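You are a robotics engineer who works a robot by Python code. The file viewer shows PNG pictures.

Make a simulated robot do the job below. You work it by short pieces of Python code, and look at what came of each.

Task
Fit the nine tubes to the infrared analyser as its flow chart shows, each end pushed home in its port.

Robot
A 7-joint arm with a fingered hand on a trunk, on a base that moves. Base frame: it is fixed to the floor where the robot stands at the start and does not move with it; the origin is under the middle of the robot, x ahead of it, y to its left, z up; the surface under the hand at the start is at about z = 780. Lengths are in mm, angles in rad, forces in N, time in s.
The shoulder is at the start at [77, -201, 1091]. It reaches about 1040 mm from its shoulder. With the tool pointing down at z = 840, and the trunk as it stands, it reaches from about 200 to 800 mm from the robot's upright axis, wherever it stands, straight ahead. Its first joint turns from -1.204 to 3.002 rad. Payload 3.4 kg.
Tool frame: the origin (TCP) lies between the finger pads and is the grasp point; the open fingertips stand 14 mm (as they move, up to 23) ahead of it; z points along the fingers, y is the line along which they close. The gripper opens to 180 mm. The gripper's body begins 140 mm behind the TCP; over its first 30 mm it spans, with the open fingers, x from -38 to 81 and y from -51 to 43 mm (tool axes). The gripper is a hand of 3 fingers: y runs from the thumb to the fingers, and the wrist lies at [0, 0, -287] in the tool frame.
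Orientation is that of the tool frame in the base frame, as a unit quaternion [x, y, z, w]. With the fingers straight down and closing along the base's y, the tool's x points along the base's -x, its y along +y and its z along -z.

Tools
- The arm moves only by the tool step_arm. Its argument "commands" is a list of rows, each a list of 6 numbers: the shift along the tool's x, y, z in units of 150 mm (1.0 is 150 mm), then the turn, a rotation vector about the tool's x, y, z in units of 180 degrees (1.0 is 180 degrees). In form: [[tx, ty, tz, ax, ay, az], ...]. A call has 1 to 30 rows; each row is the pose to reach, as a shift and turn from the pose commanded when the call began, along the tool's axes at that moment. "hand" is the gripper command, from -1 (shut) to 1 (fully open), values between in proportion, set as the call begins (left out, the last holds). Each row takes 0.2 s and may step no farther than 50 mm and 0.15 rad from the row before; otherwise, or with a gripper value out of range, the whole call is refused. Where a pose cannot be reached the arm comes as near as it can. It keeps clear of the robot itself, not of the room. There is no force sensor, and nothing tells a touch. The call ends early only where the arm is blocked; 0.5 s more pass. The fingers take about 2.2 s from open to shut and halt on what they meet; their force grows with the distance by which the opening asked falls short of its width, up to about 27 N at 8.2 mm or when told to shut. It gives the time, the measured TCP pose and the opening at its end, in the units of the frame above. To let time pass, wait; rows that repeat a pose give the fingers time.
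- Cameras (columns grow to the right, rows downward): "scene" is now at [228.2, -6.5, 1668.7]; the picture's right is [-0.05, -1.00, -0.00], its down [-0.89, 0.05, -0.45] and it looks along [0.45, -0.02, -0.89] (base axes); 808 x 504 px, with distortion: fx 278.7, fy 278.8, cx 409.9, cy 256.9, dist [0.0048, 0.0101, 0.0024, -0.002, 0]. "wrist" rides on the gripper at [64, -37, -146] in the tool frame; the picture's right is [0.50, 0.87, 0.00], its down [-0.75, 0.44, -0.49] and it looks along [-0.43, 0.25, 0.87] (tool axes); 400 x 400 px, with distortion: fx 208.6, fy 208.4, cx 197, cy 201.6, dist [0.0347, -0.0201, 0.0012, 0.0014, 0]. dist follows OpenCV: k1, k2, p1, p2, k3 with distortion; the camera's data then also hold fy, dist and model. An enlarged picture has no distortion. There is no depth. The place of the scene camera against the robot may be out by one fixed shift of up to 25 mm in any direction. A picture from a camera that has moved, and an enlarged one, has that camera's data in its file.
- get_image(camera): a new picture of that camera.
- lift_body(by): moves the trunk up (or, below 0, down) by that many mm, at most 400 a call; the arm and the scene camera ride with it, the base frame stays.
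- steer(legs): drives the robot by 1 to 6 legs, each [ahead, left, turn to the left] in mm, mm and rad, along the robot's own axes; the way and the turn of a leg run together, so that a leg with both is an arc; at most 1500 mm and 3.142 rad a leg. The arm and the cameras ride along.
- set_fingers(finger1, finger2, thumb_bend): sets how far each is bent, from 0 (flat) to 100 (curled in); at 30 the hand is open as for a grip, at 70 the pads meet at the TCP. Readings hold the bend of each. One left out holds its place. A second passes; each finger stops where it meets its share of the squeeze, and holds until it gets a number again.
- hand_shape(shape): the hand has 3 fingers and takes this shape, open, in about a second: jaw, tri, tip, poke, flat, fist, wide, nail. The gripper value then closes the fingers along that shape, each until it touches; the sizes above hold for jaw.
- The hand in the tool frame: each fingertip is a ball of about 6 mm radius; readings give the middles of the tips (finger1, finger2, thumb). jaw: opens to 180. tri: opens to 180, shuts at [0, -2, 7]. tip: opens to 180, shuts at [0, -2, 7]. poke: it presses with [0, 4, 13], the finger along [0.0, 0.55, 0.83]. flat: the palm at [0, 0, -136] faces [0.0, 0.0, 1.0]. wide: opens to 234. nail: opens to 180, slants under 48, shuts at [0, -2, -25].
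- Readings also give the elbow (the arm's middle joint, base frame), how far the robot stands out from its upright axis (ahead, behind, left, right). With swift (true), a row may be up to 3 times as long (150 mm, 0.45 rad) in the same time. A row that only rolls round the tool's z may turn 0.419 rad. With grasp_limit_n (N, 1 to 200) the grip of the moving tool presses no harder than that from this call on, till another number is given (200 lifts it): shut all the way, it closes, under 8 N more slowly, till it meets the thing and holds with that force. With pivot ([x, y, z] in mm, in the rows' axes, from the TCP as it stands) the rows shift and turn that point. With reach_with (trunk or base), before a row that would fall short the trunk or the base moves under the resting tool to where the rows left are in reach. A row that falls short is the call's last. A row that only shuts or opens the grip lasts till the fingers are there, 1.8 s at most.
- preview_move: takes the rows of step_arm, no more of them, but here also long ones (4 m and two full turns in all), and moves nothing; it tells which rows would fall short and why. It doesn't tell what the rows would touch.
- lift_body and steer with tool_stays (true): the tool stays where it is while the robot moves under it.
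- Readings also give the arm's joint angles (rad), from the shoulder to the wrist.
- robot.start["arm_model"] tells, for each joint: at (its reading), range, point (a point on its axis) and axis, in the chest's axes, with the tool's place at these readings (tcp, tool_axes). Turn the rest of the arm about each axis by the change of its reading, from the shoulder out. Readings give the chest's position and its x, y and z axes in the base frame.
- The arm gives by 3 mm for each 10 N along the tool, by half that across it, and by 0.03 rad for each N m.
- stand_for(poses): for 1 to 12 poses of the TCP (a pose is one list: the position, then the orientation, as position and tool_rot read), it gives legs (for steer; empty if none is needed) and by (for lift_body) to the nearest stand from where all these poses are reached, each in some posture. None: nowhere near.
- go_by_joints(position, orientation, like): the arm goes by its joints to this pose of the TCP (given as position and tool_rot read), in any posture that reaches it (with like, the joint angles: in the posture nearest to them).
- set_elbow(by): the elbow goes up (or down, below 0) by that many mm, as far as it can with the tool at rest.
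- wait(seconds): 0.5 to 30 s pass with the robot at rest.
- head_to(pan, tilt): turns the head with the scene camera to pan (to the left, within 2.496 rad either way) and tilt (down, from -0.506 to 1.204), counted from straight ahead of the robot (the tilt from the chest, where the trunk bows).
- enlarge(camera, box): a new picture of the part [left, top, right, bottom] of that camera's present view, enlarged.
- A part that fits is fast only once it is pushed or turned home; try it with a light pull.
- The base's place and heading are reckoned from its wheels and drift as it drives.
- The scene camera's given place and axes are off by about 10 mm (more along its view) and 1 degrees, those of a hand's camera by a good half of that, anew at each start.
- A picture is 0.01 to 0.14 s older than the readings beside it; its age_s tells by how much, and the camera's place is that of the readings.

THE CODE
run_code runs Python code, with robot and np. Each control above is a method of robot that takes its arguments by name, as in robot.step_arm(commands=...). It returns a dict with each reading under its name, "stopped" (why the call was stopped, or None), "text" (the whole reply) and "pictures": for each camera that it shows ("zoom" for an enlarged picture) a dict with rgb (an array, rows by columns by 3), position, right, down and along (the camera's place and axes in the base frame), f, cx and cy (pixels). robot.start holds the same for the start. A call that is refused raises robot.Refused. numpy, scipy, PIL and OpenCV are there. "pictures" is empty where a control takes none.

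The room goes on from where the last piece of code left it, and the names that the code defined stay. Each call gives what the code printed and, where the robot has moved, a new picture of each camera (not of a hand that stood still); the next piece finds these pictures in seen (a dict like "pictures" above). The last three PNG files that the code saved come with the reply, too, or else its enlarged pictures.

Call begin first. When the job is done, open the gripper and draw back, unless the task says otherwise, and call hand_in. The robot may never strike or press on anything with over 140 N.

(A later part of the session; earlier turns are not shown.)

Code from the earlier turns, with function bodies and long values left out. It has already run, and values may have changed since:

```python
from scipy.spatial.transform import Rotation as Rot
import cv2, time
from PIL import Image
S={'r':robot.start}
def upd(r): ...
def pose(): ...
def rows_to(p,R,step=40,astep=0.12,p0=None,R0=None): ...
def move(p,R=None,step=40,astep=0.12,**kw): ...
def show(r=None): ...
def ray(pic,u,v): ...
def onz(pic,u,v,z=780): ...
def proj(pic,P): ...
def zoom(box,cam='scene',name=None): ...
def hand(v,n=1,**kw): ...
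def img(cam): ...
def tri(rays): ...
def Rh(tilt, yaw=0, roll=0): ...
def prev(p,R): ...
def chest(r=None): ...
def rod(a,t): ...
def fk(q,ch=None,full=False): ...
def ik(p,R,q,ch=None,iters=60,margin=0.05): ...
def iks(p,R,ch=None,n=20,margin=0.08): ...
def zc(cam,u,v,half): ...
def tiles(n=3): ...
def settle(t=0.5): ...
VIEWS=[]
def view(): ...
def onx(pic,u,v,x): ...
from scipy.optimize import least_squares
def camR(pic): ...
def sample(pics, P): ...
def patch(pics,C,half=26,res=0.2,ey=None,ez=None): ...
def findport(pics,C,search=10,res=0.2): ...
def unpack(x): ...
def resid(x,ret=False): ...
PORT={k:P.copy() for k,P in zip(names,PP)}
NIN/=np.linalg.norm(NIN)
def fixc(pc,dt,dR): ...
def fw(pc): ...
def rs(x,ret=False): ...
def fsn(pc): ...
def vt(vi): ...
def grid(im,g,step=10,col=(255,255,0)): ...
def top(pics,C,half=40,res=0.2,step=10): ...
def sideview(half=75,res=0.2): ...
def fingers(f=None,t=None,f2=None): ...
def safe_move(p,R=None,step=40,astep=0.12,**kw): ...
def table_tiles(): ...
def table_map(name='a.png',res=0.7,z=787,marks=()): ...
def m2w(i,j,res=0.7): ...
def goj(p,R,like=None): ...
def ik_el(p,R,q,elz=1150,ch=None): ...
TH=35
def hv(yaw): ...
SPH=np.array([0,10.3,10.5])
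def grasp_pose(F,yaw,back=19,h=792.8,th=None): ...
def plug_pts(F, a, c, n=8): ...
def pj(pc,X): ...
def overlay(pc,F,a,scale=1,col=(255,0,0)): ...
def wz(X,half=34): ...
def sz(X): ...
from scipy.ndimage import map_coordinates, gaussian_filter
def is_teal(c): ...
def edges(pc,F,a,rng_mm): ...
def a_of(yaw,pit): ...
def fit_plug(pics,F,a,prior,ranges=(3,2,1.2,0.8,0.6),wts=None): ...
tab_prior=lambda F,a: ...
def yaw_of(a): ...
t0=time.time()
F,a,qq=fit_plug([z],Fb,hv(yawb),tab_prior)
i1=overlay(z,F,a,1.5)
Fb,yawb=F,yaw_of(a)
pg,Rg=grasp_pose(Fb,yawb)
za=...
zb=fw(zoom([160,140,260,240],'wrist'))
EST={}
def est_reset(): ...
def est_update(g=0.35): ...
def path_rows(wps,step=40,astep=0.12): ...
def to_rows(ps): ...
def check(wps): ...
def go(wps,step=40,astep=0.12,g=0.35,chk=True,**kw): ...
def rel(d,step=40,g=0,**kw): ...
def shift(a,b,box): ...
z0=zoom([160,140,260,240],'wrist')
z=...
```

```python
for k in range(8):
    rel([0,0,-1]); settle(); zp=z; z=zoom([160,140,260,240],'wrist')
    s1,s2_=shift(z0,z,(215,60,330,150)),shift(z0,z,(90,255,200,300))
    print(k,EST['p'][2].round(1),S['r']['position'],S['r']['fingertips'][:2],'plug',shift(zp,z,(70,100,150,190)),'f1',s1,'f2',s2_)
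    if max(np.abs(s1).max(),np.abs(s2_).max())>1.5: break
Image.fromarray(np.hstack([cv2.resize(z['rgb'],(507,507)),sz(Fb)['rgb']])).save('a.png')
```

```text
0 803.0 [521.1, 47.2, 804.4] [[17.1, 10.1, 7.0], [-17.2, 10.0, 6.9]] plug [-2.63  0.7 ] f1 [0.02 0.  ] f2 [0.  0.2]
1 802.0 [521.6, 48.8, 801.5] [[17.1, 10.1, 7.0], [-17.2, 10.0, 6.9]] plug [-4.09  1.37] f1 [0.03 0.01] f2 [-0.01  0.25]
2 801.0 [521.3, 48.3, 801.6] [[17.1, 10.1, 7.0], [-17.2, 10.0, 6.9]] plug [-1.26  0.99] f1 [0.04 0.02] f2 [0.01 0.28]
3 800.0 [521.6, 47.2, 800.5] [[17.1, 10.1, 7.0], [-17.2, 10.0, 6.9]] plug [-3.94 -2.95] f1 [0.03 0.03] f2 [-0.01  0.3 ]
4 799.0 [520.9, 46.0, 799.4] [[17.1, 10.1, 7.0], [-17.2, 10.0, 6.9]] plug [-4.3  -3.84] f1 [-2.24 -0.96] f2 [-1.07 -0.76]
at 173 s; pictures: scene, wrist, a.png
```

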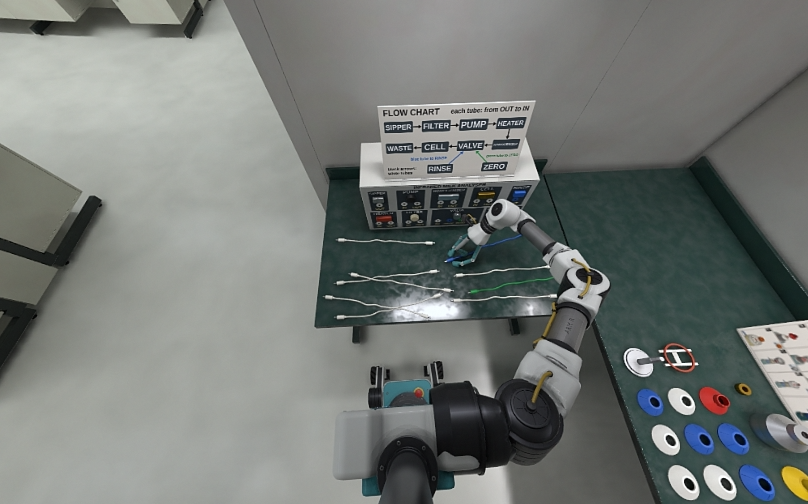

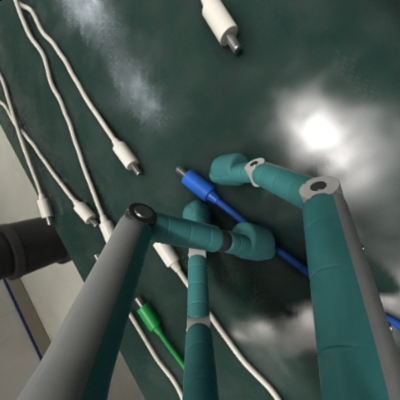

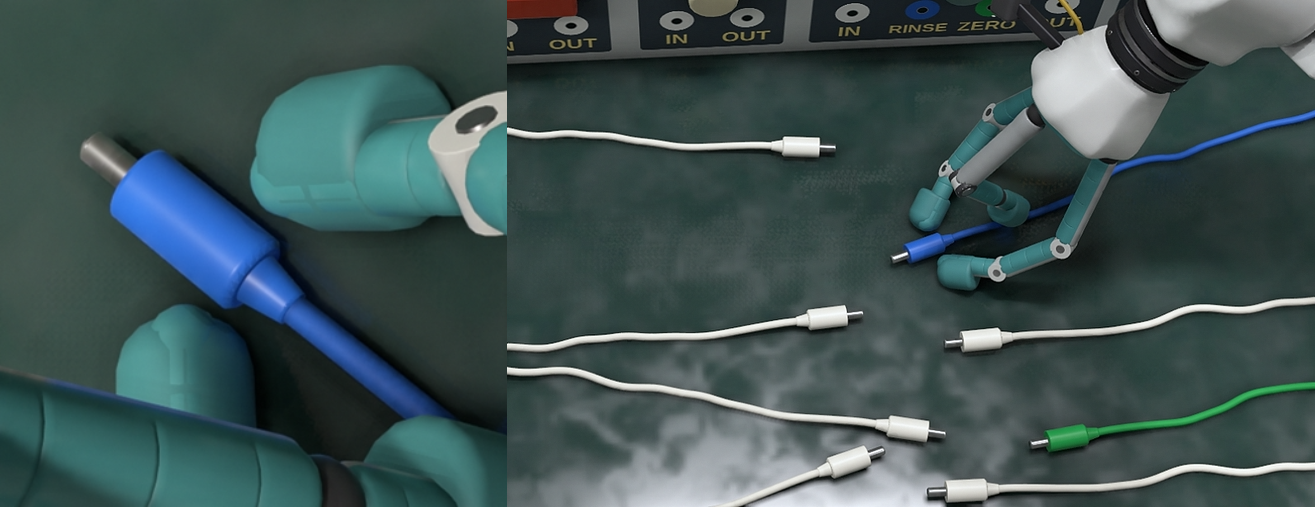

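```python
SPH=np.array([0,7.8,7.0])
def balls(pc,im,scale):
    p,R=pose()
    for t in S['r']['fingertips']:
        X=p+R@np.array(t); uv=pj(pc,X)[0]; rr=6*pc['f']/np.linalg.norm(X-pc['position'])
        cv2.circle(im,(int(uv[0]*scale),int(uv[1]*scale)),int(rr*scale),(255,0,255),1)
    return im
rel([0,0,2]); settle()
BOX=[160,140,250,230]
z=fw(zoom(BOX,'wrist')); F,a,qq=fit_plug([z],Fb,hv(yawb),tab_prior); p,R=pose(); print(F,a,qq,'tool',R.T@(F-p),R.T@a)
pg,Rg=grasp_pose(F,yaw_of(a),h=788.6); dlt=pg-p; dlt[2]=pg[2]-EST['p'][2]; print(dlt,pg)
rel(dlt); settle(); i0=balls(z,overlay(z,F,a,1.5),1.5)
fingers(67); settle(); print(S['r']['bend'],S['r']['fingertips']); z=fw(zoom(BOX,'wrist')); i1=balls(z,overlay(z,F,a,1.5),1.5)
fingers(70); settle(); print(S['r']['bend'],S['r']['fingertips']); z=fw(zoom(BOX,'wrist')); i2=balls(z,overlay(z,F,a,1.5),1.5)
Image.fromarray(np.hstack([i0,i1,i2])).save('a.png')
```

```text
[516.87  64.28 787.79] [-0.27  0.96  0.04] [(63, 63)] tool [ 0.21 -5.98 22.24] [ 0.01 -0.85  0.53]
[-0.27  0.89 -2.19] [521.43  48.29 798.81]
[67.0, 67.0, 100.0] [[11.0, 6.1, 7.5], [-11.9, 5.6, 7.1], [0.0, 53.8, -37.6]]
[68.0, 68.0, 100.0] [[11.7, 1.5, 9.3], [-10.5, 3.3, 11.1], [0.0, 53.8, -37.6]]
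at 179 s; pictures: scene, wrist, a.png
```

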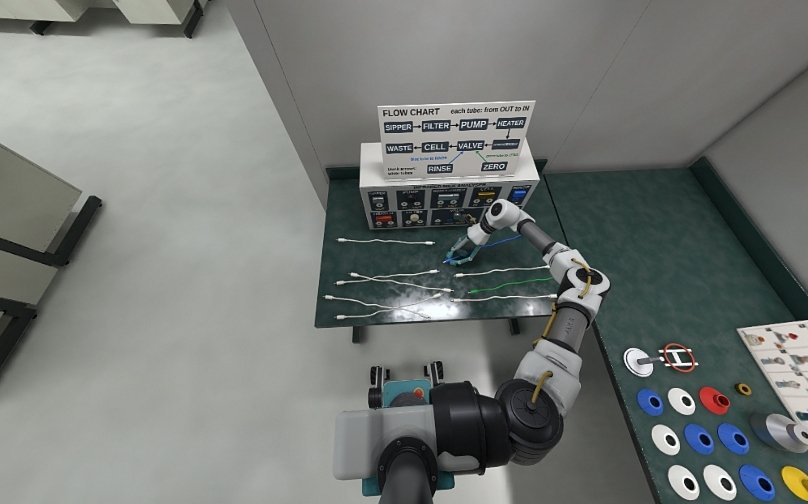

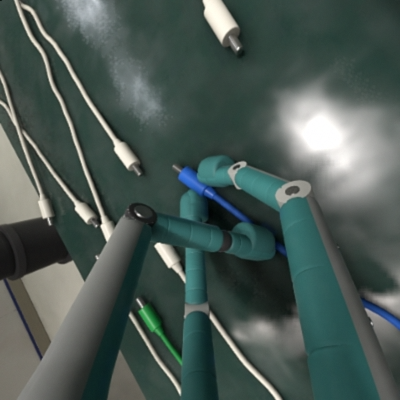

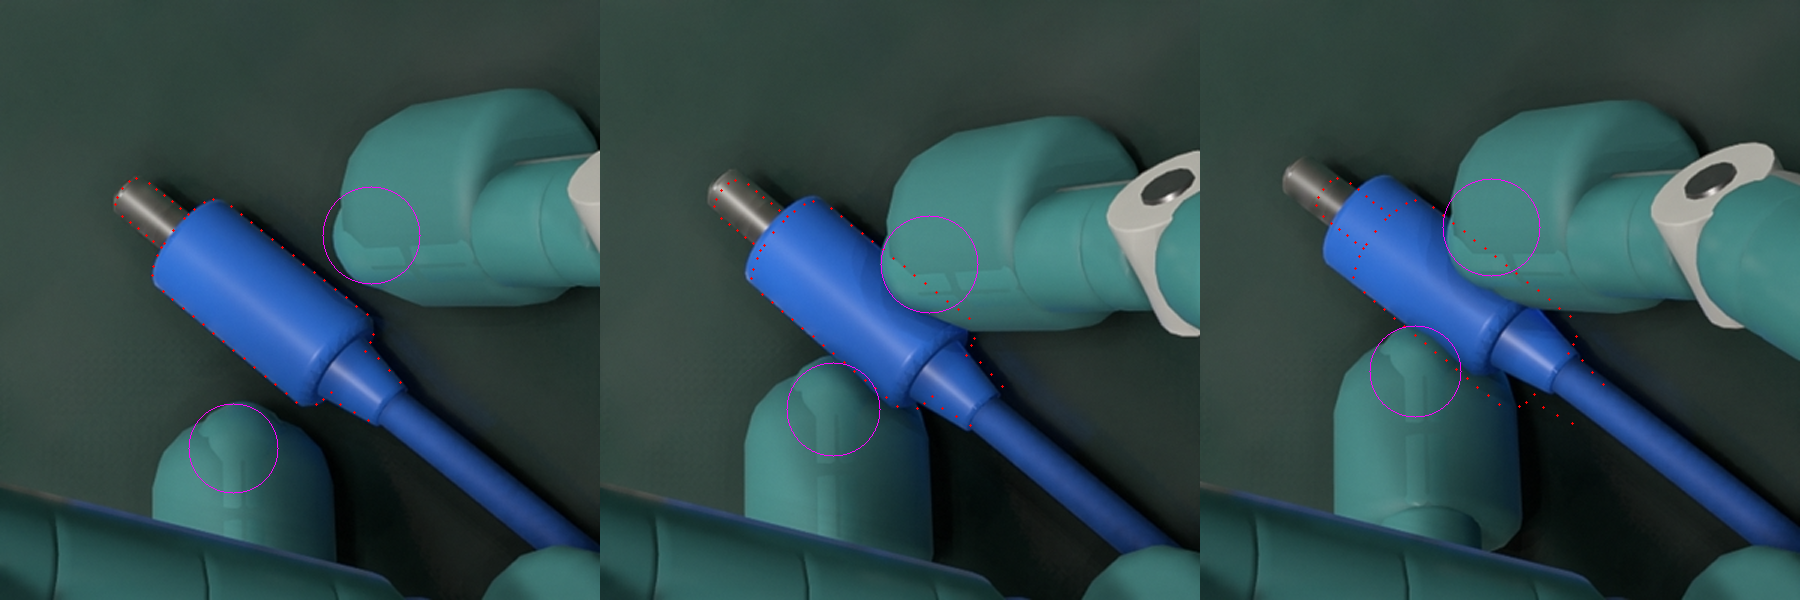

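```python
def pinch_mid():
    t=np.array(S['r']['fingertips']); return (t[0]+t[1])/2
def cam_tool(pc):
    # express a (corrected) wrist picture in the tool frame, free of reading noise
    q=dict(pc); q['position']=CT_P; q['right'],q['down'],q['along']=CT_R.T; return q
# mean camera pose in the tool frame
ps_,Rs_=[],[]
for v in VIEWS:
    p=np.array(v['r']['position']);R=Rot.from_quat(v['r']['tool_rot']).as_matrix();w=fw(v['w']); ps_.append(R.T@(w['position']-p));Rs_.append(R.T@camR(w))
CT_P=np.mean(ps_,0);CT_R=Rot.from_matrix(Rs_).mean().as_matrix(); print(CT_P,np.std(ps_,0))
def tool_of(pc):
    R=camR(pc)@CT_R.T; return pc['position']-R@CT_P,R
HOLD={'F':np.array([0.5,-11.,22]),'a':np.array([0,-0.83,0.55])}
def inhand(ranges=(4,3,2,1.2,0.8,0.6),z=None):
    z=z or fw(zoom([150,135,240,225],'wrist')); zt=cam_tool(z); m=pinch_mid()
    def pr(F,a):
        d=m-F; d=d-a*(d@a); return np.array([d[0]/0.6,d[1]/3,d[2]/3])
    F,a,qq=fit_plug([zt],HOLD['F'],HOLD['a'],pr,ranges); HOLD['F'],HOLD['a']=F,a
    d=m-F
    print('inhand F',F,'a',a,'pitch vs tool z %.1f'%np.degrees(np.arctan2(-a[1],a[2])),'back %.1f'%(-d@a),'off',d-a*(d@a),qq)
    return overlay(zt,F,a,1.2)
ims=[inhand()]
for dz in (16,40,60):
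    rel([0,0,dz],step=8,g=0.3); settle(); print(S['r']['fingertips']); ims.append(inhand())
Image.fromarray(np.hstack(ims)).save('a.png'); Image.fromarray(sz(EST['p']+[0,-80,-30])['rgb']).save('b.png')
```

```text
[  62.54  -36.44 -145.58] [0.64 0.81 0.79]
inhand F [ -0.08 -11.83  23.43] a [-0.02 -0.86  0.51] pitch vs tool z 59.5 back 19.0 off [ 0.22 -2.13 -3.6 ] [(50, 54)]
[[11.1, 3.1, 9.7], [-10.5, 3.3, 11.1], [0.0, 53.8, -37.6]]
inhand F [  0.38 -11.52  22.94] a [-0.02 -0.87  0.5 ] pitch vs tool z 59.9 back 19.0 off [-0.41 -1.74 -3.02] [(46, 49)]
[[11.1, 3.1, 9.7], [-10.5, 3.3, 11.1], [0.0, 53.8, -37.6]]
inhand F [ -0.08 -11.65  24.1 ] a [ 0.   -0.88  0.47] pitch vs tool z 61.8 back 19.6 off [ 0.41 -2.39 -4.44] [(46, 48)]
[[11.1, 3.1, 9.7], [-10.5, 3.3, 11.1], [0.0, 53.8, -37.6]]
inhand F [  0.22 -11.85  23.01] a [-0.01 -0.88  0.47] pitch vs tool z 62.1 back 19.2 off [-0.08 -1.92 -3.63] [(44, 46)]
at 185 s; pictures: scene, wrist, a.png, b.png
```

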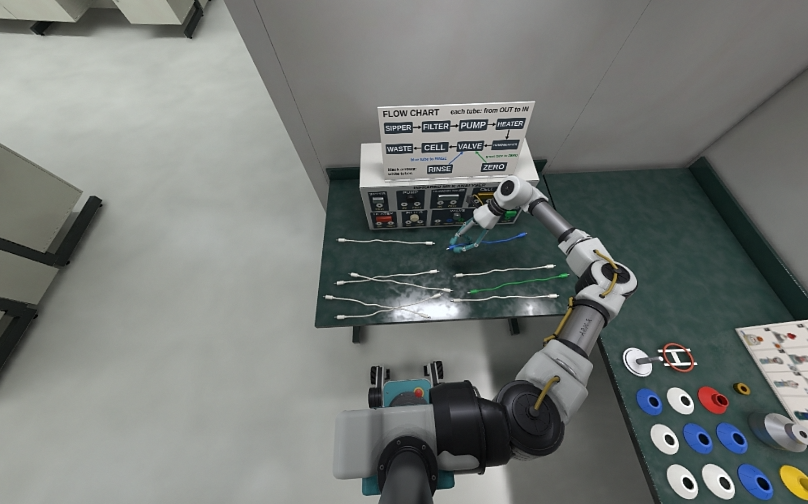

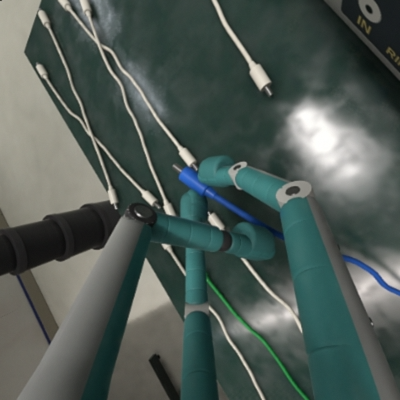

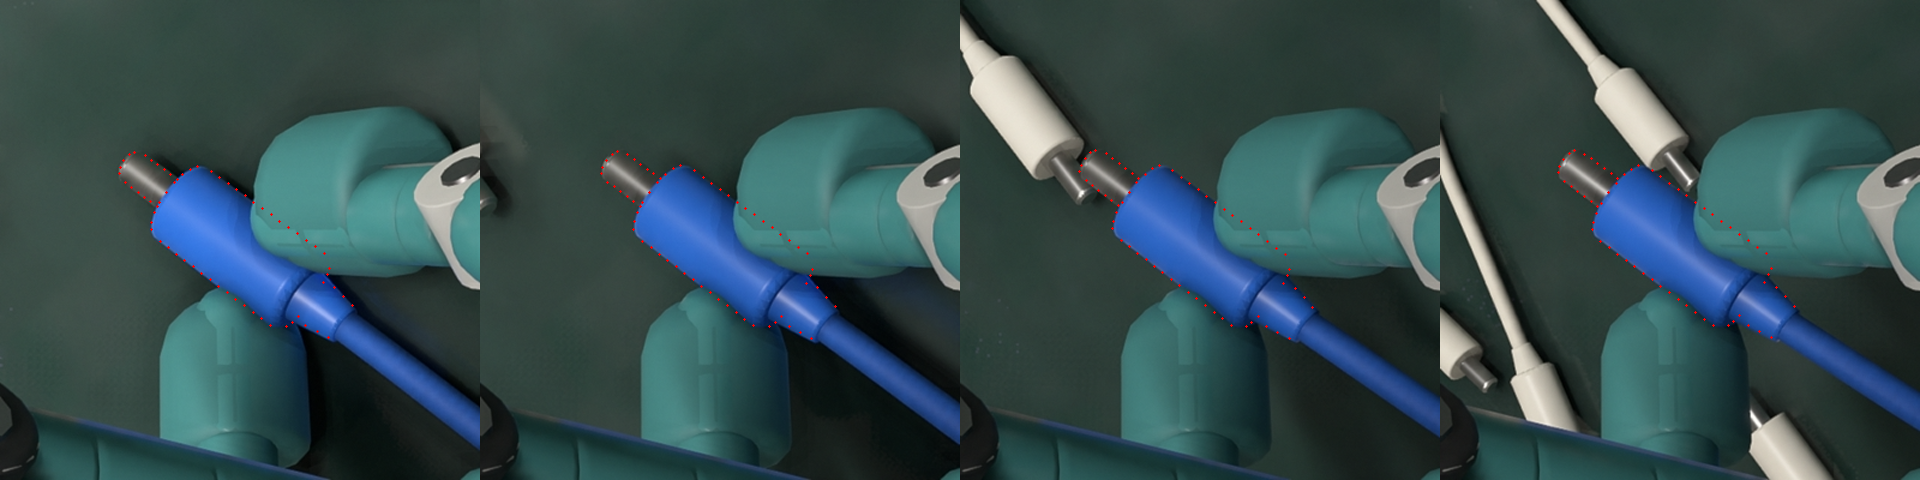

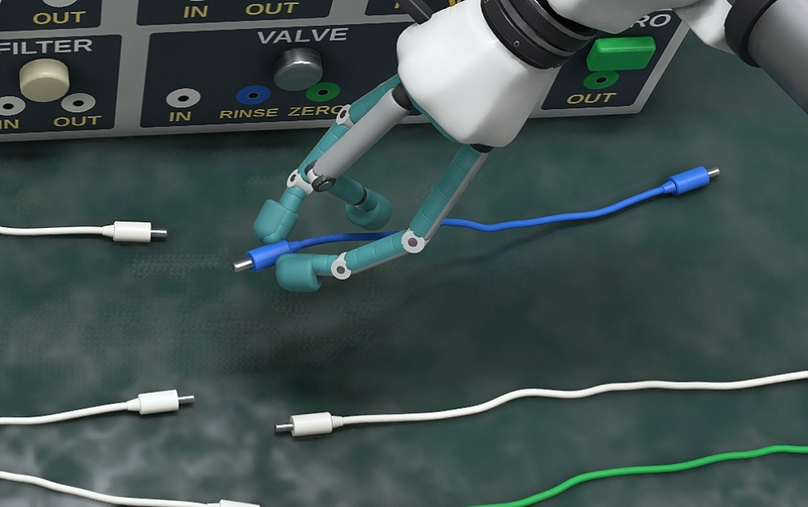

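```python
def align_R(a_t,dirw,roll=0):
    # tool orientation that puts the held plug's axis along dirw, tool x level (plus a roll about the axis)
    ex=np.array([1.,0,0]);ex=ex-a_t*(ex@a_t);ex/=np.linalg.norm(ex); Bt=np.c_[a_t,ex,np.cross(a_t,ex)]
    wx=np.cross(dirw,[0,0,1.]);wx/=np.linalg.norm(wx); Bw=np.c_[dirw,wx,np.cross(dirw,wx)]
    return Rot.from_rotvec(np.radians(roll)*dirw).as_matrix()@Bw@Bt.T
def plug_to(Fw,dirw=None,roll=0):
    R=align_R(HOLD['a'],NIN if dirw is None else dirw,roll); return np.array(Fw,float)-R@HOLD['F'],R
port=PORT['valve_rinse']
wps=[plug_to([560,90,880],hv(55)),plug_to(port-NIN*71+[0,0,20])]
print(check(wps)); go(wps,step=20,astep=0.08); settle(); show()
Image.fromarray(inhand()).save('b.png'); _=table_map()
```

```text
every row is in reach
t 190.7
position [593.0, 39.7, 865.7]
tool_rot [-0.679, 0.694, -0.172, 0.17]
grip_width 53.4
bend [70.0, 70.0, 100.0]
fingertips [[5.9, 3.3, 7.9], [-6.1, 4.4, 8.0], [0.0, 53.8, -37.6]]
joint angles [1.517, 0.888, -1.758, 1.686, -2.072, 1.026, 0.995]
elbow [240.4, -216.5, 1236.2]
robot x, y, heading [-52.3, 261.6, -0.001]
trunk travel left (down, up) [-371.0, 172.0]
inhand F [ -3.55 -13.21  18.59] a [-0.17 -0.84  0.52] pitch vs tool z 58.1 back 20.4 off [-0. -0. -0.] [(1, 1)]
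at 191 s; pictures: scene, wrist, b.png, a.png
```

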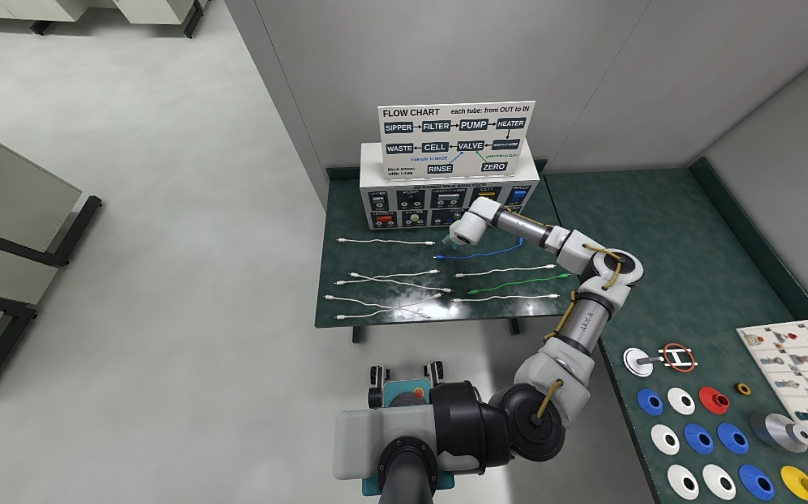

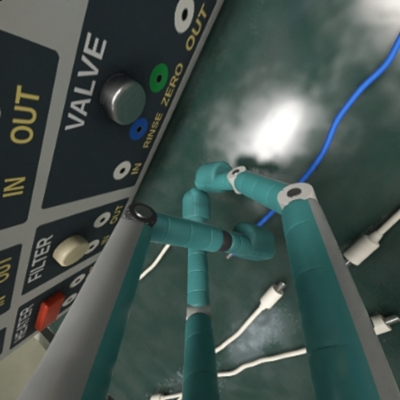

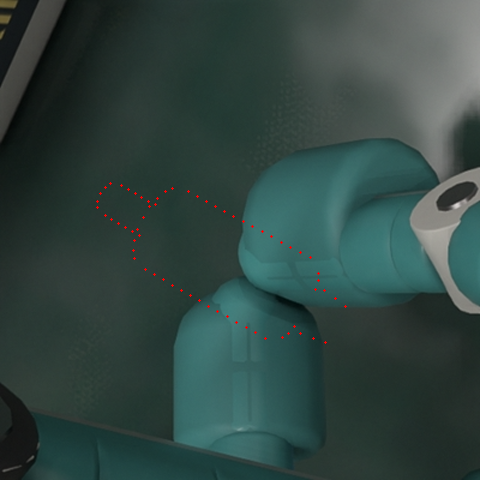

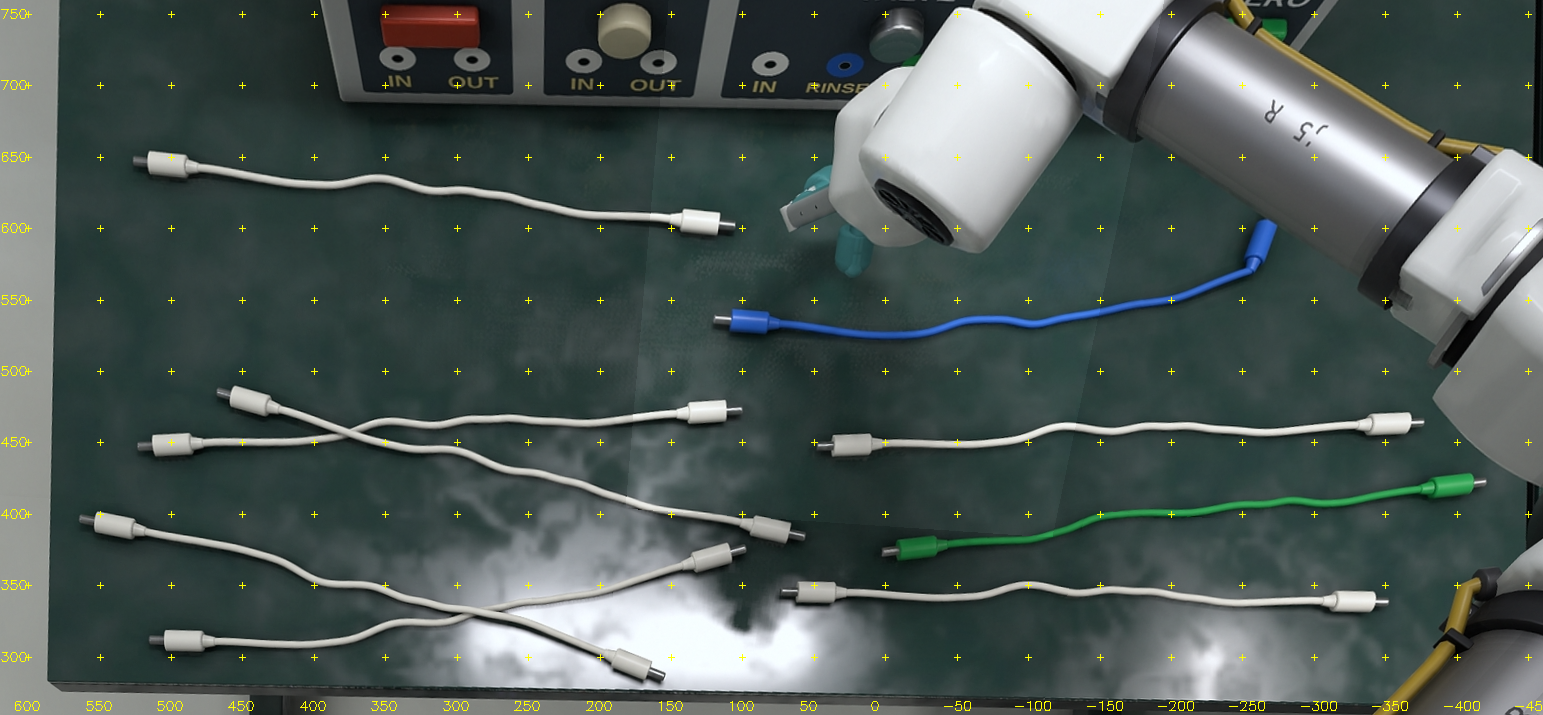

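```python
def tips_w():
    p,R=pose(); return p+np.array(S['r']['fingertips'])@R.T
def hover(F,yaw,back=17,th=None,via=True,name=None):
    F=np.array(F,float); pg,Rg=grasp_pose(F,yaw,back,788.6,th)
    wps=[(pg+[0,0,70],Rg),(pg+[0,0,22],Rg,25)] if via else [(pg+[0,0,22],Rg,25)]
    go(wps); settle()
    z=wz(F-hv(yaw)*10,45); F2,a2,qq=fit_plug([z],F,hv(yaw),lambda F,a:np.array([(F[2]-787.7)/0.3,(a[2]-0.03)/0.02]),ranges=(4,3,2,1.2,0.8,0.6))
    p,R=tool_of(z); F2=EST['p']+EST['R']@R.T@(F2-p); a2=EST['R']@R.T@a2
    print('plug',F2,'yaw %.1f pitch %.1f'%(yaw_of(a2),np.degrees(np.arcsin(a2[2]))),qq,'moved',F2-F)
    S['hov']=overlay(z,p+R@EST['R'].T@(F2-EST['p']),R@EST['R'].T@a2,1.2)
    return F2,yaw_of(a2)
fingers(63.5); rel([-20,0,30],g=0.3)
Fb,yawb=hover(m2w(730,320),88)
pg,Rg=grasp_pose(Fb,yawb,16,788.6)
go([(pg+[0,0,5],Rg,10)],g=0); ims=[S['hov']]
for dz in (1,-1,-3):
    go([(pg+[0,0,dz],Rg)],g=0); settle(); print(dz,S['r']['position'],S['r']['fingertips'][:2],tips_w()[:2,2])
for b in (66,67,68):
    fingers(b); print(b,S['r']['bend'],S['r']['fingertips'][:2],tips_w()[:2,2])
HOLD['F']=np.array([0,-8.,18]);HOLD['a']=np.array([0,-0.84,0.54]); ims.append(inhand())
rel([0,0,16],step=8); settle(); print(S['r']['fingertips'][:2]); ims.append(inhand())
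Image.fromarray(np.hstack(ims)).save('a.png')
```

```text
plug [535.91 108.3  787.38] yaw 84.8 pitch 1.9 [(62, 63)] moved [-0.09 -0.7   0.38]
1 [535.4, 95.6, 799.7] [[19.2, 9.6, 6.8], [-19.2, 11.8, 7.2]] [788.64 787.07]
-1 [534.2, 95.3, 797.9] [[18.7, 10.8, 7.2], [-18.5, 10.8, 6.9]] [785.83 786.08]
-3 [534.3, 93.6, 800.3] [[18.4, 10.9, 8.4], [-17.8, 11.4, 7.2]] [787.21 787.85]
66 [68.0, 67.0, 100.0] [[10.0, 5.3, 7.3], [-13.0, 2.8, 9.1]] [787.08 787.03]
67 [69.0, 66.0, 100.0] [[7.5, 5.1, 5.8], [-14.5, 3.2, 8.1]] [788.32 787.53]
68 [69.0, 64.0, 100.0] [[4.7, 9.2, 7.8], [-16.9, 8.3, 6.9]] [787.05 788.24]
inhand F [-4.9  -5.35 18.72] a [ 0.07 -0.97  0.21] pitch vs tool z 77.7 back 16.2 off [-0.1  -1.73 -7.92] [(19, 20)]
[[8.2, 5.4, 6.8], [-8.1, 13.0, 3.5]]
inhand F [10.61  9.82  8.51] a [0.95 0.06 0.3 ] pitch vs tool z -10.5 back 11.1 off [-0. -0.  0.] [(0, 0)]
at 208 s; pictures: scene, wrist, a.png
```

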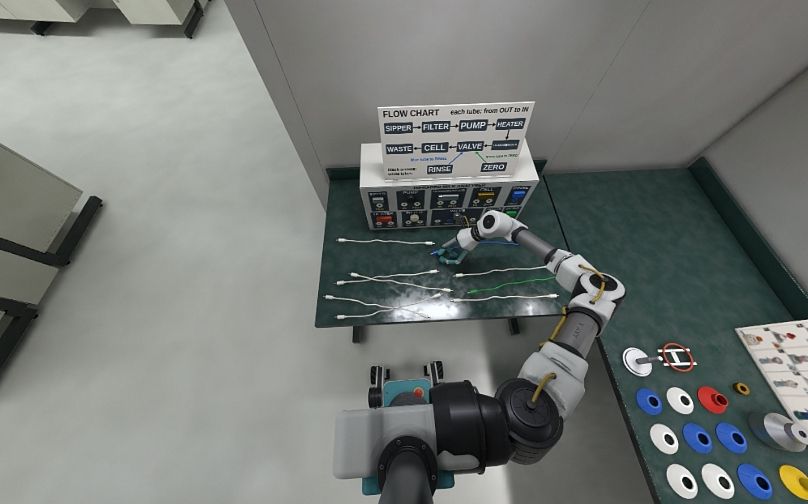

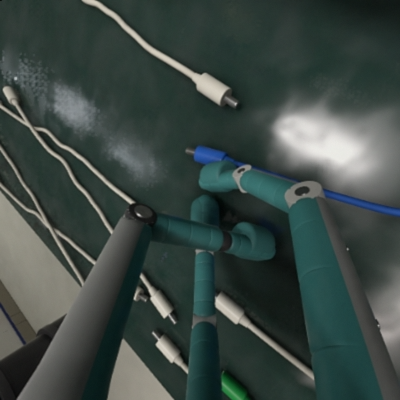

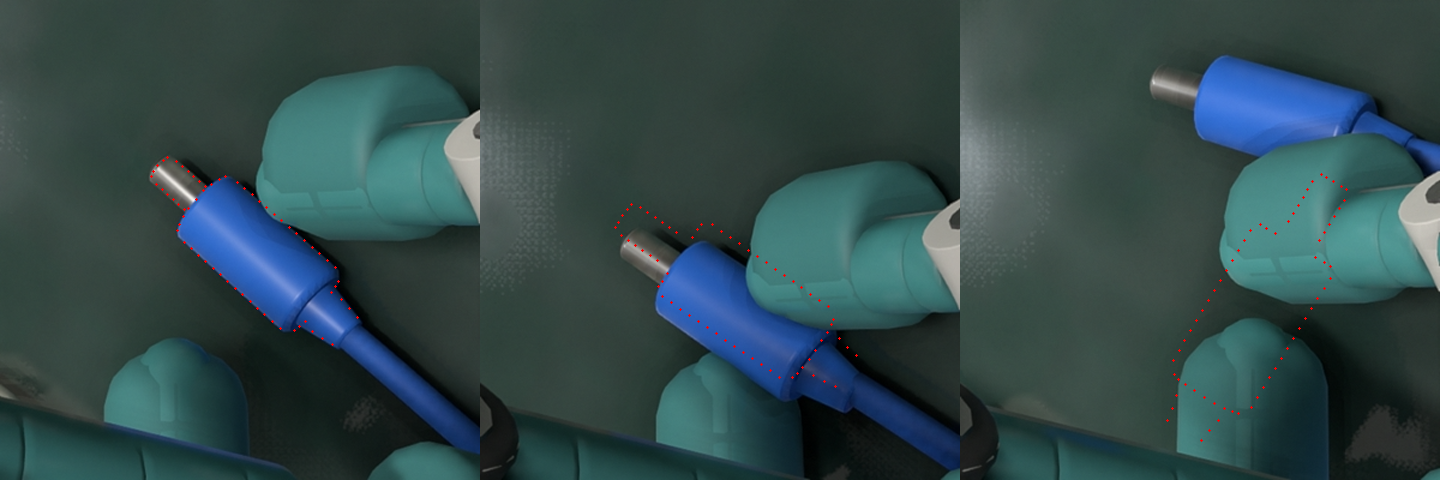

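```python
rel([0,0,25],g=0.5); fingers(60); fingers(63.5); settle(); print(S['r']['fingertips'])
def local_map(C,half=60,res=0.25,name=None,cam='wrist'):
    pics=[fw(zoom([100,100,300,300],'wrist')),fw(zoom([0,0,400,400],'wrist'))] if cam=='wrist' else [sz(C)]
    im=top(pics,C,half,res)
    if name: Image.fromarray(im).save(name)
    return im
Image.fromarray(np.hstack([local_map([540,100,787.5]),local_map([540,100,787.5],cam='scene')])).save('a.png')
```

```text
[[18.5, 11.3, 7.0], [-19.7, 11.3, 7.4], [0.0, 53.8, -37.6]]
at 211 s; pictures: scene, wrist, a.png
```

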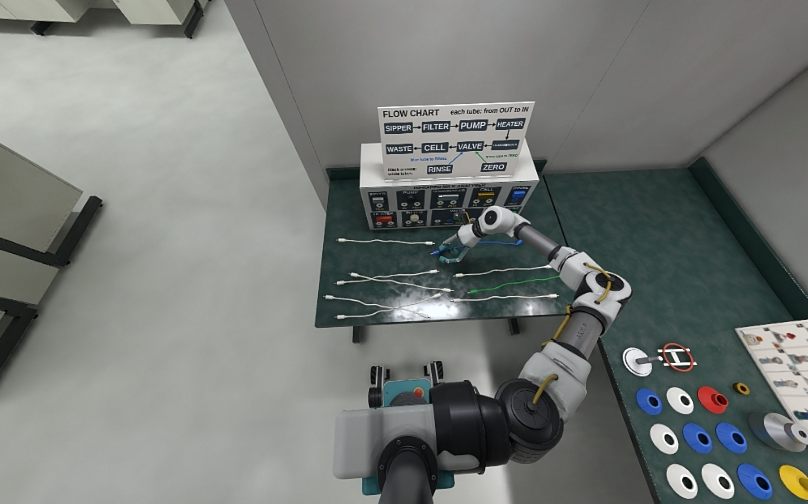

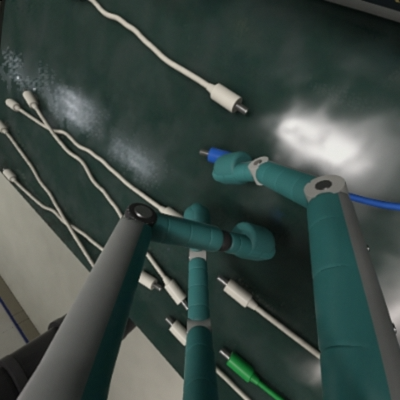

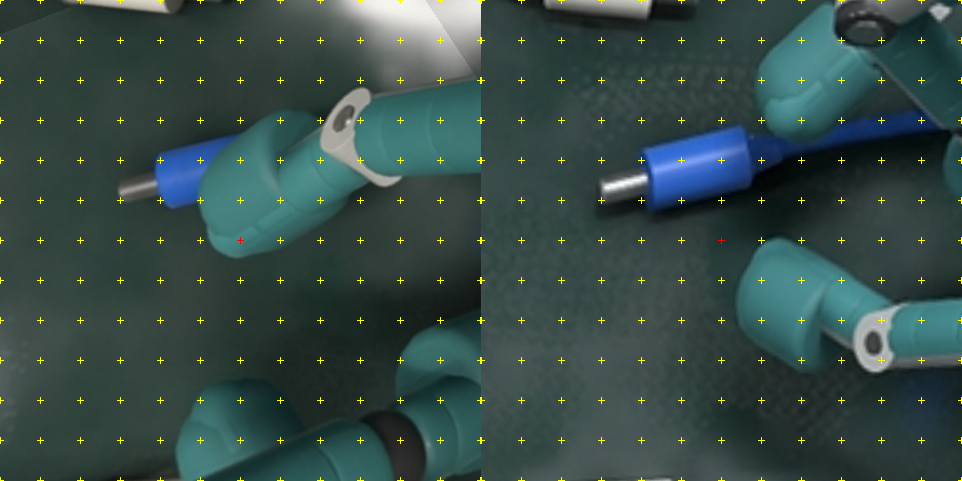

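```python
Fb,yawb=hover([554.5,119,787.5],103,via=False)
fingers(65.3)
def tool_plug(F,yaw):
    return EST['R'].T@(np.array(F)-EST['p']),EST['R'].T@a_of(np.radians(yaw),0.03)
pg,Rg=grasp_pose(Fb,yawb,17,788.0); print(pg)
go([(pg+[0,0,4],Rg,10)],g=0); settle()
z=fw(zoom([150,135,240,225],'wrist')); Ft,at=tool_plug(Fb,yawb); ims=[S['hov'],overlay(cam_tool(z),Ft,at,1.2)]
go([(pg,Rg)],g=0,grasp_limit_n=10); settle(); print(S['r']['position'],S['r']['fingertips'][:2])
fingers(69); settle(); print(S['r']['bend'],S['r']['fingertips'][:2],tips_w()[:2,2])
HOLD['F'],HOLD['a']=tool_plug(Fb,yawb); HOLD['F']+=HOLD['a']*2; ims.append(inhand())
rel([0,0,16],step=8); settle(); print(S['r']['fingertips'][:2]); ims.append(inhand())
Image.fromarray(np.hstack(ims)).save('a.png')
```

```text
plug [554.66 118.11 787.72] yaw 103.2 pitch 2.6 [(57, 59)] moved [ 0.16 -0.89  0.22]
[557.99 103.87 798.21]
[559.3, 103.7, 798.9] [[15.0, 9.1, 6.9], [-16.0, 9.6, 6.9]]
[67.0, 67.0, 100.0] [[11.2, 6.2, 9.0], [-10.4, 5.7, 8.8]] [788.01 788.39]
inhand F [ 0.73 -7.39 18.21] a [ 0.01 -0.85  0.53] pitch vs tool z 58.1 back 16.3 off [-0.14 -0.45 -0.72] [(52, 55)]
[[11.0, 6.2, 9.2], [-10.9, 7.1, 8.7]]
inhand F [ 0.58 -6.52 17.96] a [ 0.01 -0.86  0.51] pitch vs tool z 59.2 back 15.9 off [-0.38 -0.51 -0.85] [(50, 51)]
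at 219 s; pictures: scene, wrist, a.png
```

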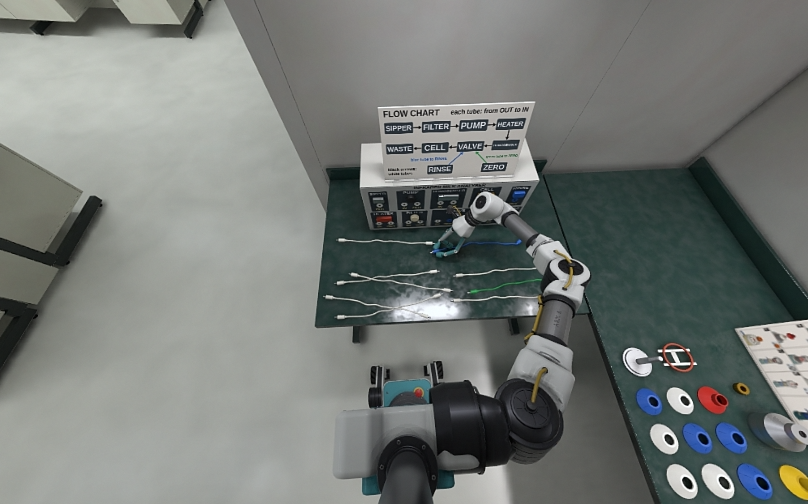

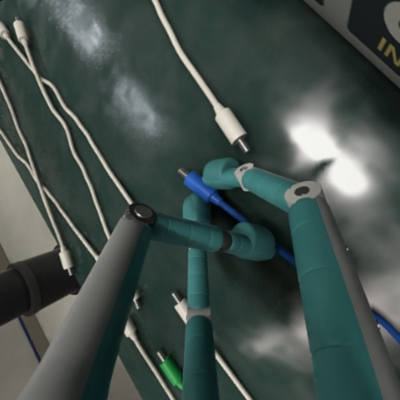

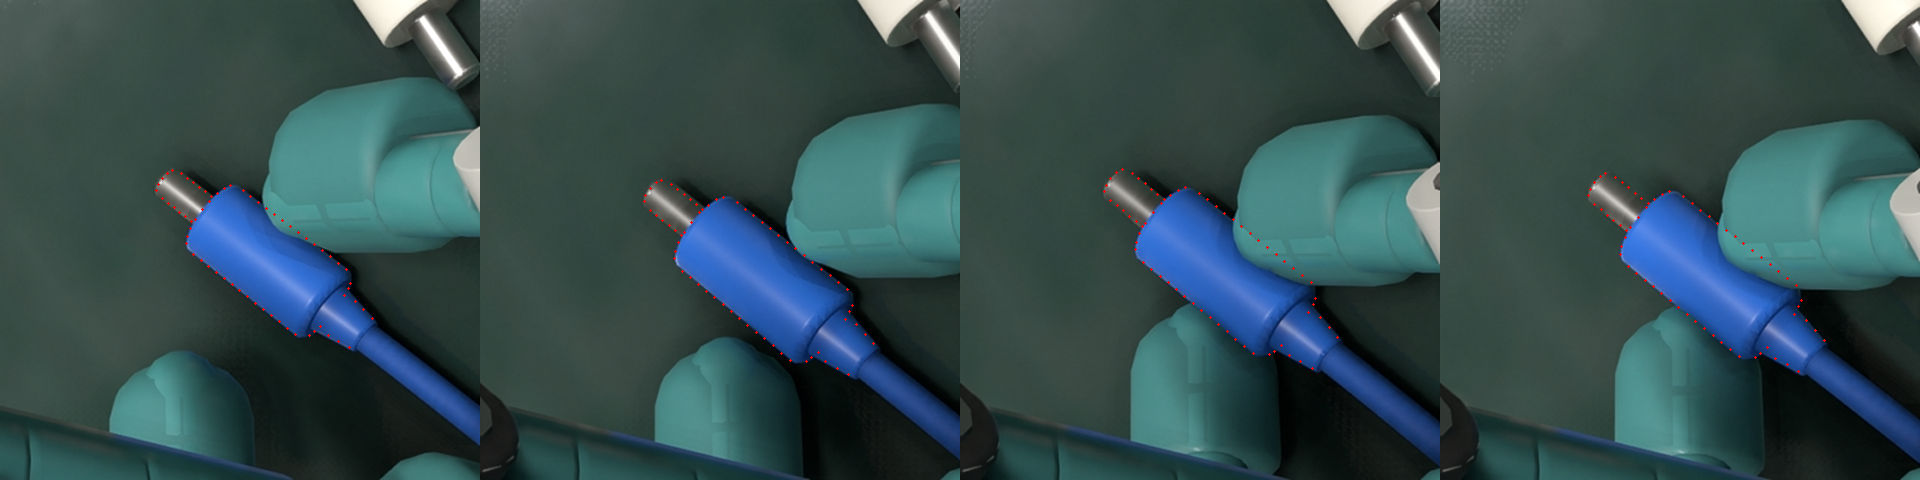

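```python
def held():
    t=np.array(S['r']['fingertips']); return np.linalg.norm(t[0]-t[1])>19.5
rel([0,0,50],step=10,g=0.3); settle(); ims=[inhand()]
Fw0=EST['p']+EST['R']@HOLD['F']; print(Fw0)
for yaw in (88,73,58,43,28,13,-1):
    s=(103-yaw)/104
    go([plug_to(Fw0*(1-s)+s*(port-NIN*71+[0,0,20]),hv(yaw))],step=10,astep=0.06); settle(); print(yaw,S['r']['fingertips'][:2]); 
    if not held(): print('LOST'); break
    ims.append(inhand())
    if abs(HOLD['a'][0])>0.2: break
while len(ims)%4: ims.append(ims[0]*0)
Image.fromarray(np.vstack([np.hstack(ims[i:i+4]) for i in range(0,len(ims),4)])).save('b.png'); _=table_map()
```

```text
inhand F [ 0.45 -6.7  18.02] a [ 0.02 -0.88  0.48] pitch vs tool z 61.1 back 16.1 off [-0.09 -0.73 -1.32] [(52, 53)]
[554.69 118.8  852.96]
88 [[11.0, 6.2, 9.2], [-10.9, 7.1, 8.7]]
inhand F [ 0.78 -6.98 17.08] a [ 0.02 -0.89  0.46] pitch vs tool z 62.5 back 15.9 off [-0.46 -0.43 -0.8 ] [(55, 56)]
73 [[11.0, 6.2, 9.2], [-10.9, 7.1, 8.7]]
inhand F [-1.3  -6.37 22.69] a [ 0.04 -0.91  0.42] pitch vs tool z 65.4 back 17.5 off [ 2.11 -2.86 -6.48] [(47, 52)]
58 [[11.0, 6.2, 9.2], [-10.9, 7.1, 8.7]]
inhand F [ 0.17 -6.57 18.2 ] a [-0.01 -0.87  0.49] pitch vs tool z 60.9 back 16.0 off [-0.27 -0.8  -1.45] [(47, 53)]
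43 [[11.0, 6.2, 9.2], [-10.9, 7.1, 8.7]]
inhand F [-0.75 -6.94 20.5 ] a [ 0.04 -0.93  0.36] pitch vs tool z 68.7 back 16.8 off [ 1.4  -2.07 -5.46] [(54, 55)]
28 [[11.0, 6.2, 9.2], [-10.9, 7.1, 8.7]]
inhand F [-0.37 -6.63 17.9 ] a [-0.05 -0.88  0.47] pitch vs tool z 62.1 back 15.9 off [-0.34 -0.78 -1.51] [(50, 52)]
13 [[11.0, 6.2, 9.2], [-10.9, 7.1, 8.7]]
inhand F [-0.83 -6.47 18.82] a [-0.05 -0.89  0.46] pitch vs tool z 62.7 back 16.2 off [ 0.05 -1.27 -2.45] [(46, 48)]
-1 [[11.0, 6.2, 9.2], [-10.9, 7.1, 8.7]]
inhand F [-1.38 -6.42 20.03] a [-0.04 -0.9   0.43] pitch vs tool z 64.7 back 16.6 off [ 0.69 -1.92 -3.99] [(44, 49)]
at 237 s; pictures: scene, wrist, b.png, a.png
```

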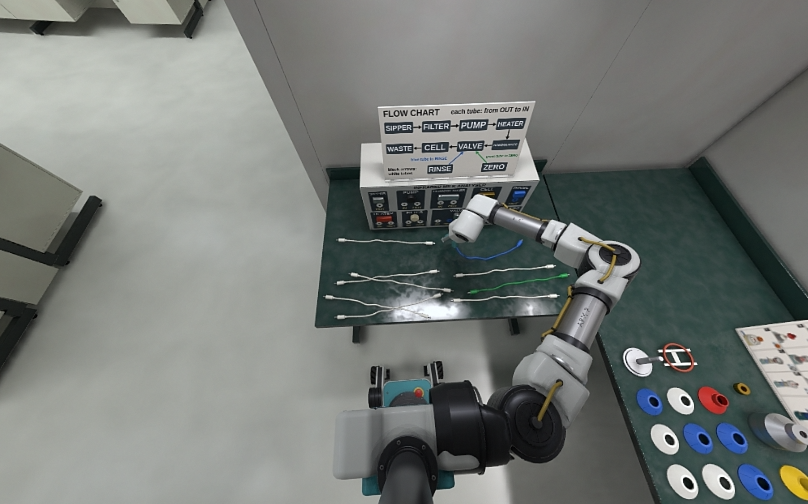

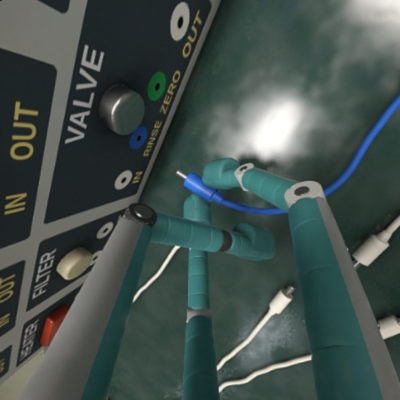

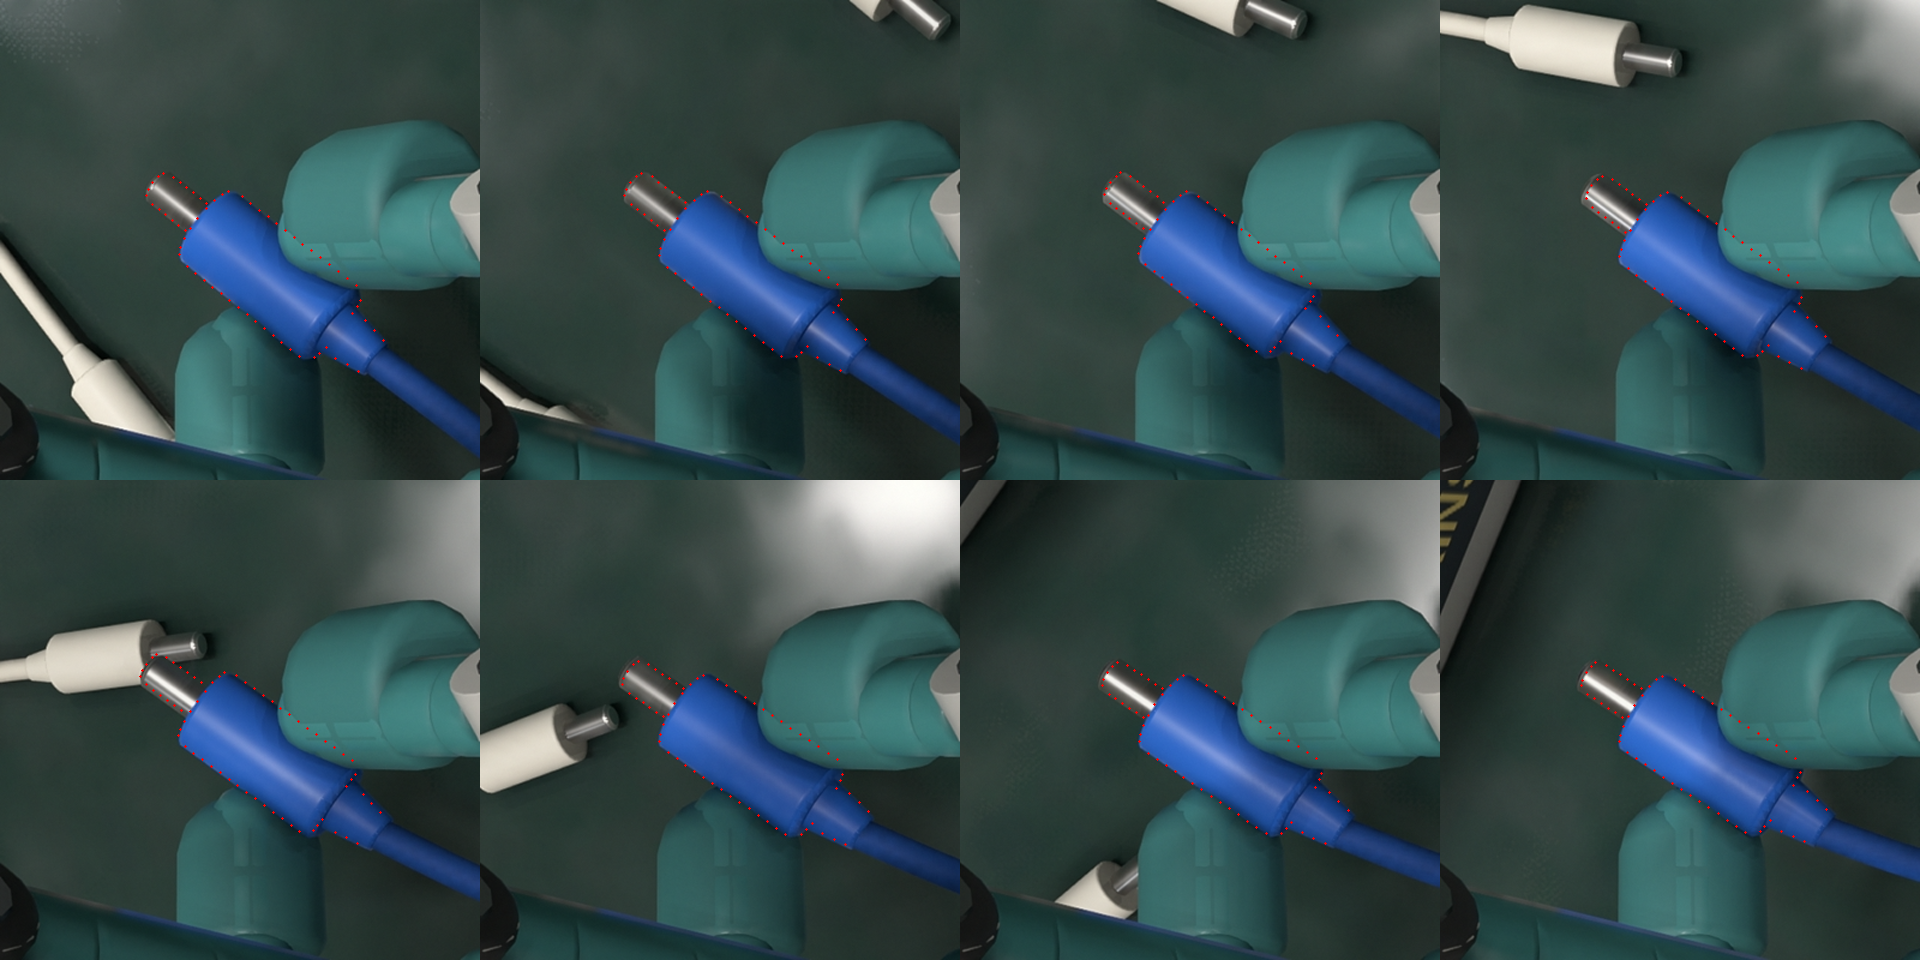

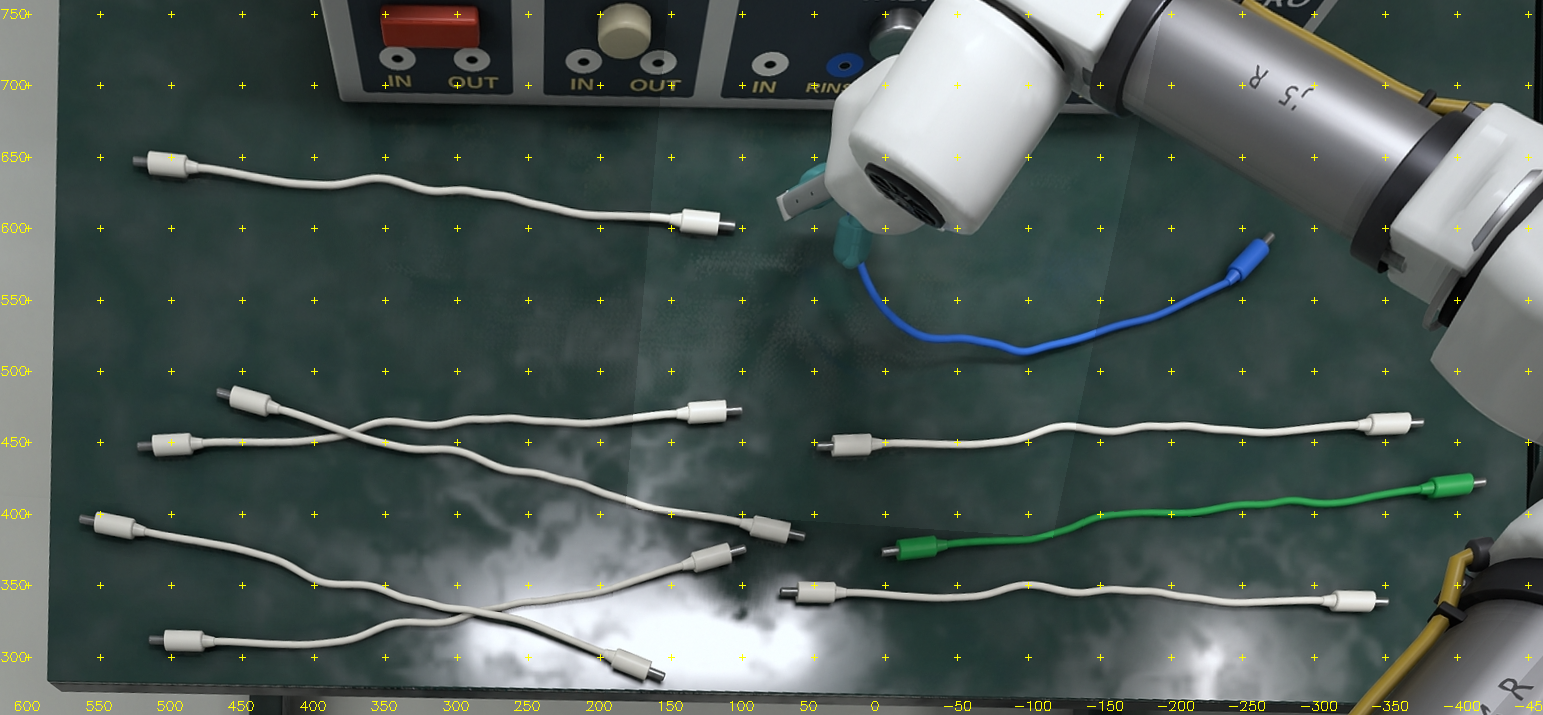

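```python
HOLD['F']=np.array([-0.4,-6.6,17.9]);HOLD['a']=np.array([-0.05,-0.885,0.465]);HOLD['a']/=np.linalg.norm(HOLD['a'])
ROLL=30
p_,R_=plug_to(port-NIN*36,roll=ROLL); print(R_[:,2])
go([(p_,R_)],step=10,astep=0.06); settle(); show()
zs=sz(port-NIN*20); zw_=fw(zoom([130,115,240,225],'wrist'))
Fw=EST['p']+EST['R']@HOLD['F']; aw=EST['R']@HOLD['a']
uv=proj(zs,Fw).astype(int); 
Image.fromarray(np.hstack([overlay(zs,Fw,aw,1)[:500],overlay(zw_,Fw,aw,1.25)])).save('a.png')
```

```text
[ 0.47  0.41 -0.78]
t 240.3
position [636.1, 30.1, 843.1]
tool_rot [-0.598, 0.729, 0.012, 0.334]
grip_width 52.3
bend [67.0, 67.0, 100.0]
fingertips [[11.0, 6.2, 9.2], [-10.9, 7.1, 8.7], [0.0, 53.8, -37.6]]
joint angles [1.26, 0.995, -1.648, 1.375, -1.319, 0.559, 0.351]
elbow [199.0, -246.5, 1183.8]
robot x, y, heading [-52.3, 261.6, -0.001]
trunk travel left (down, up) [-371.0, 172.0]
at 240 s; pictures: scene, wrist, a.png
```

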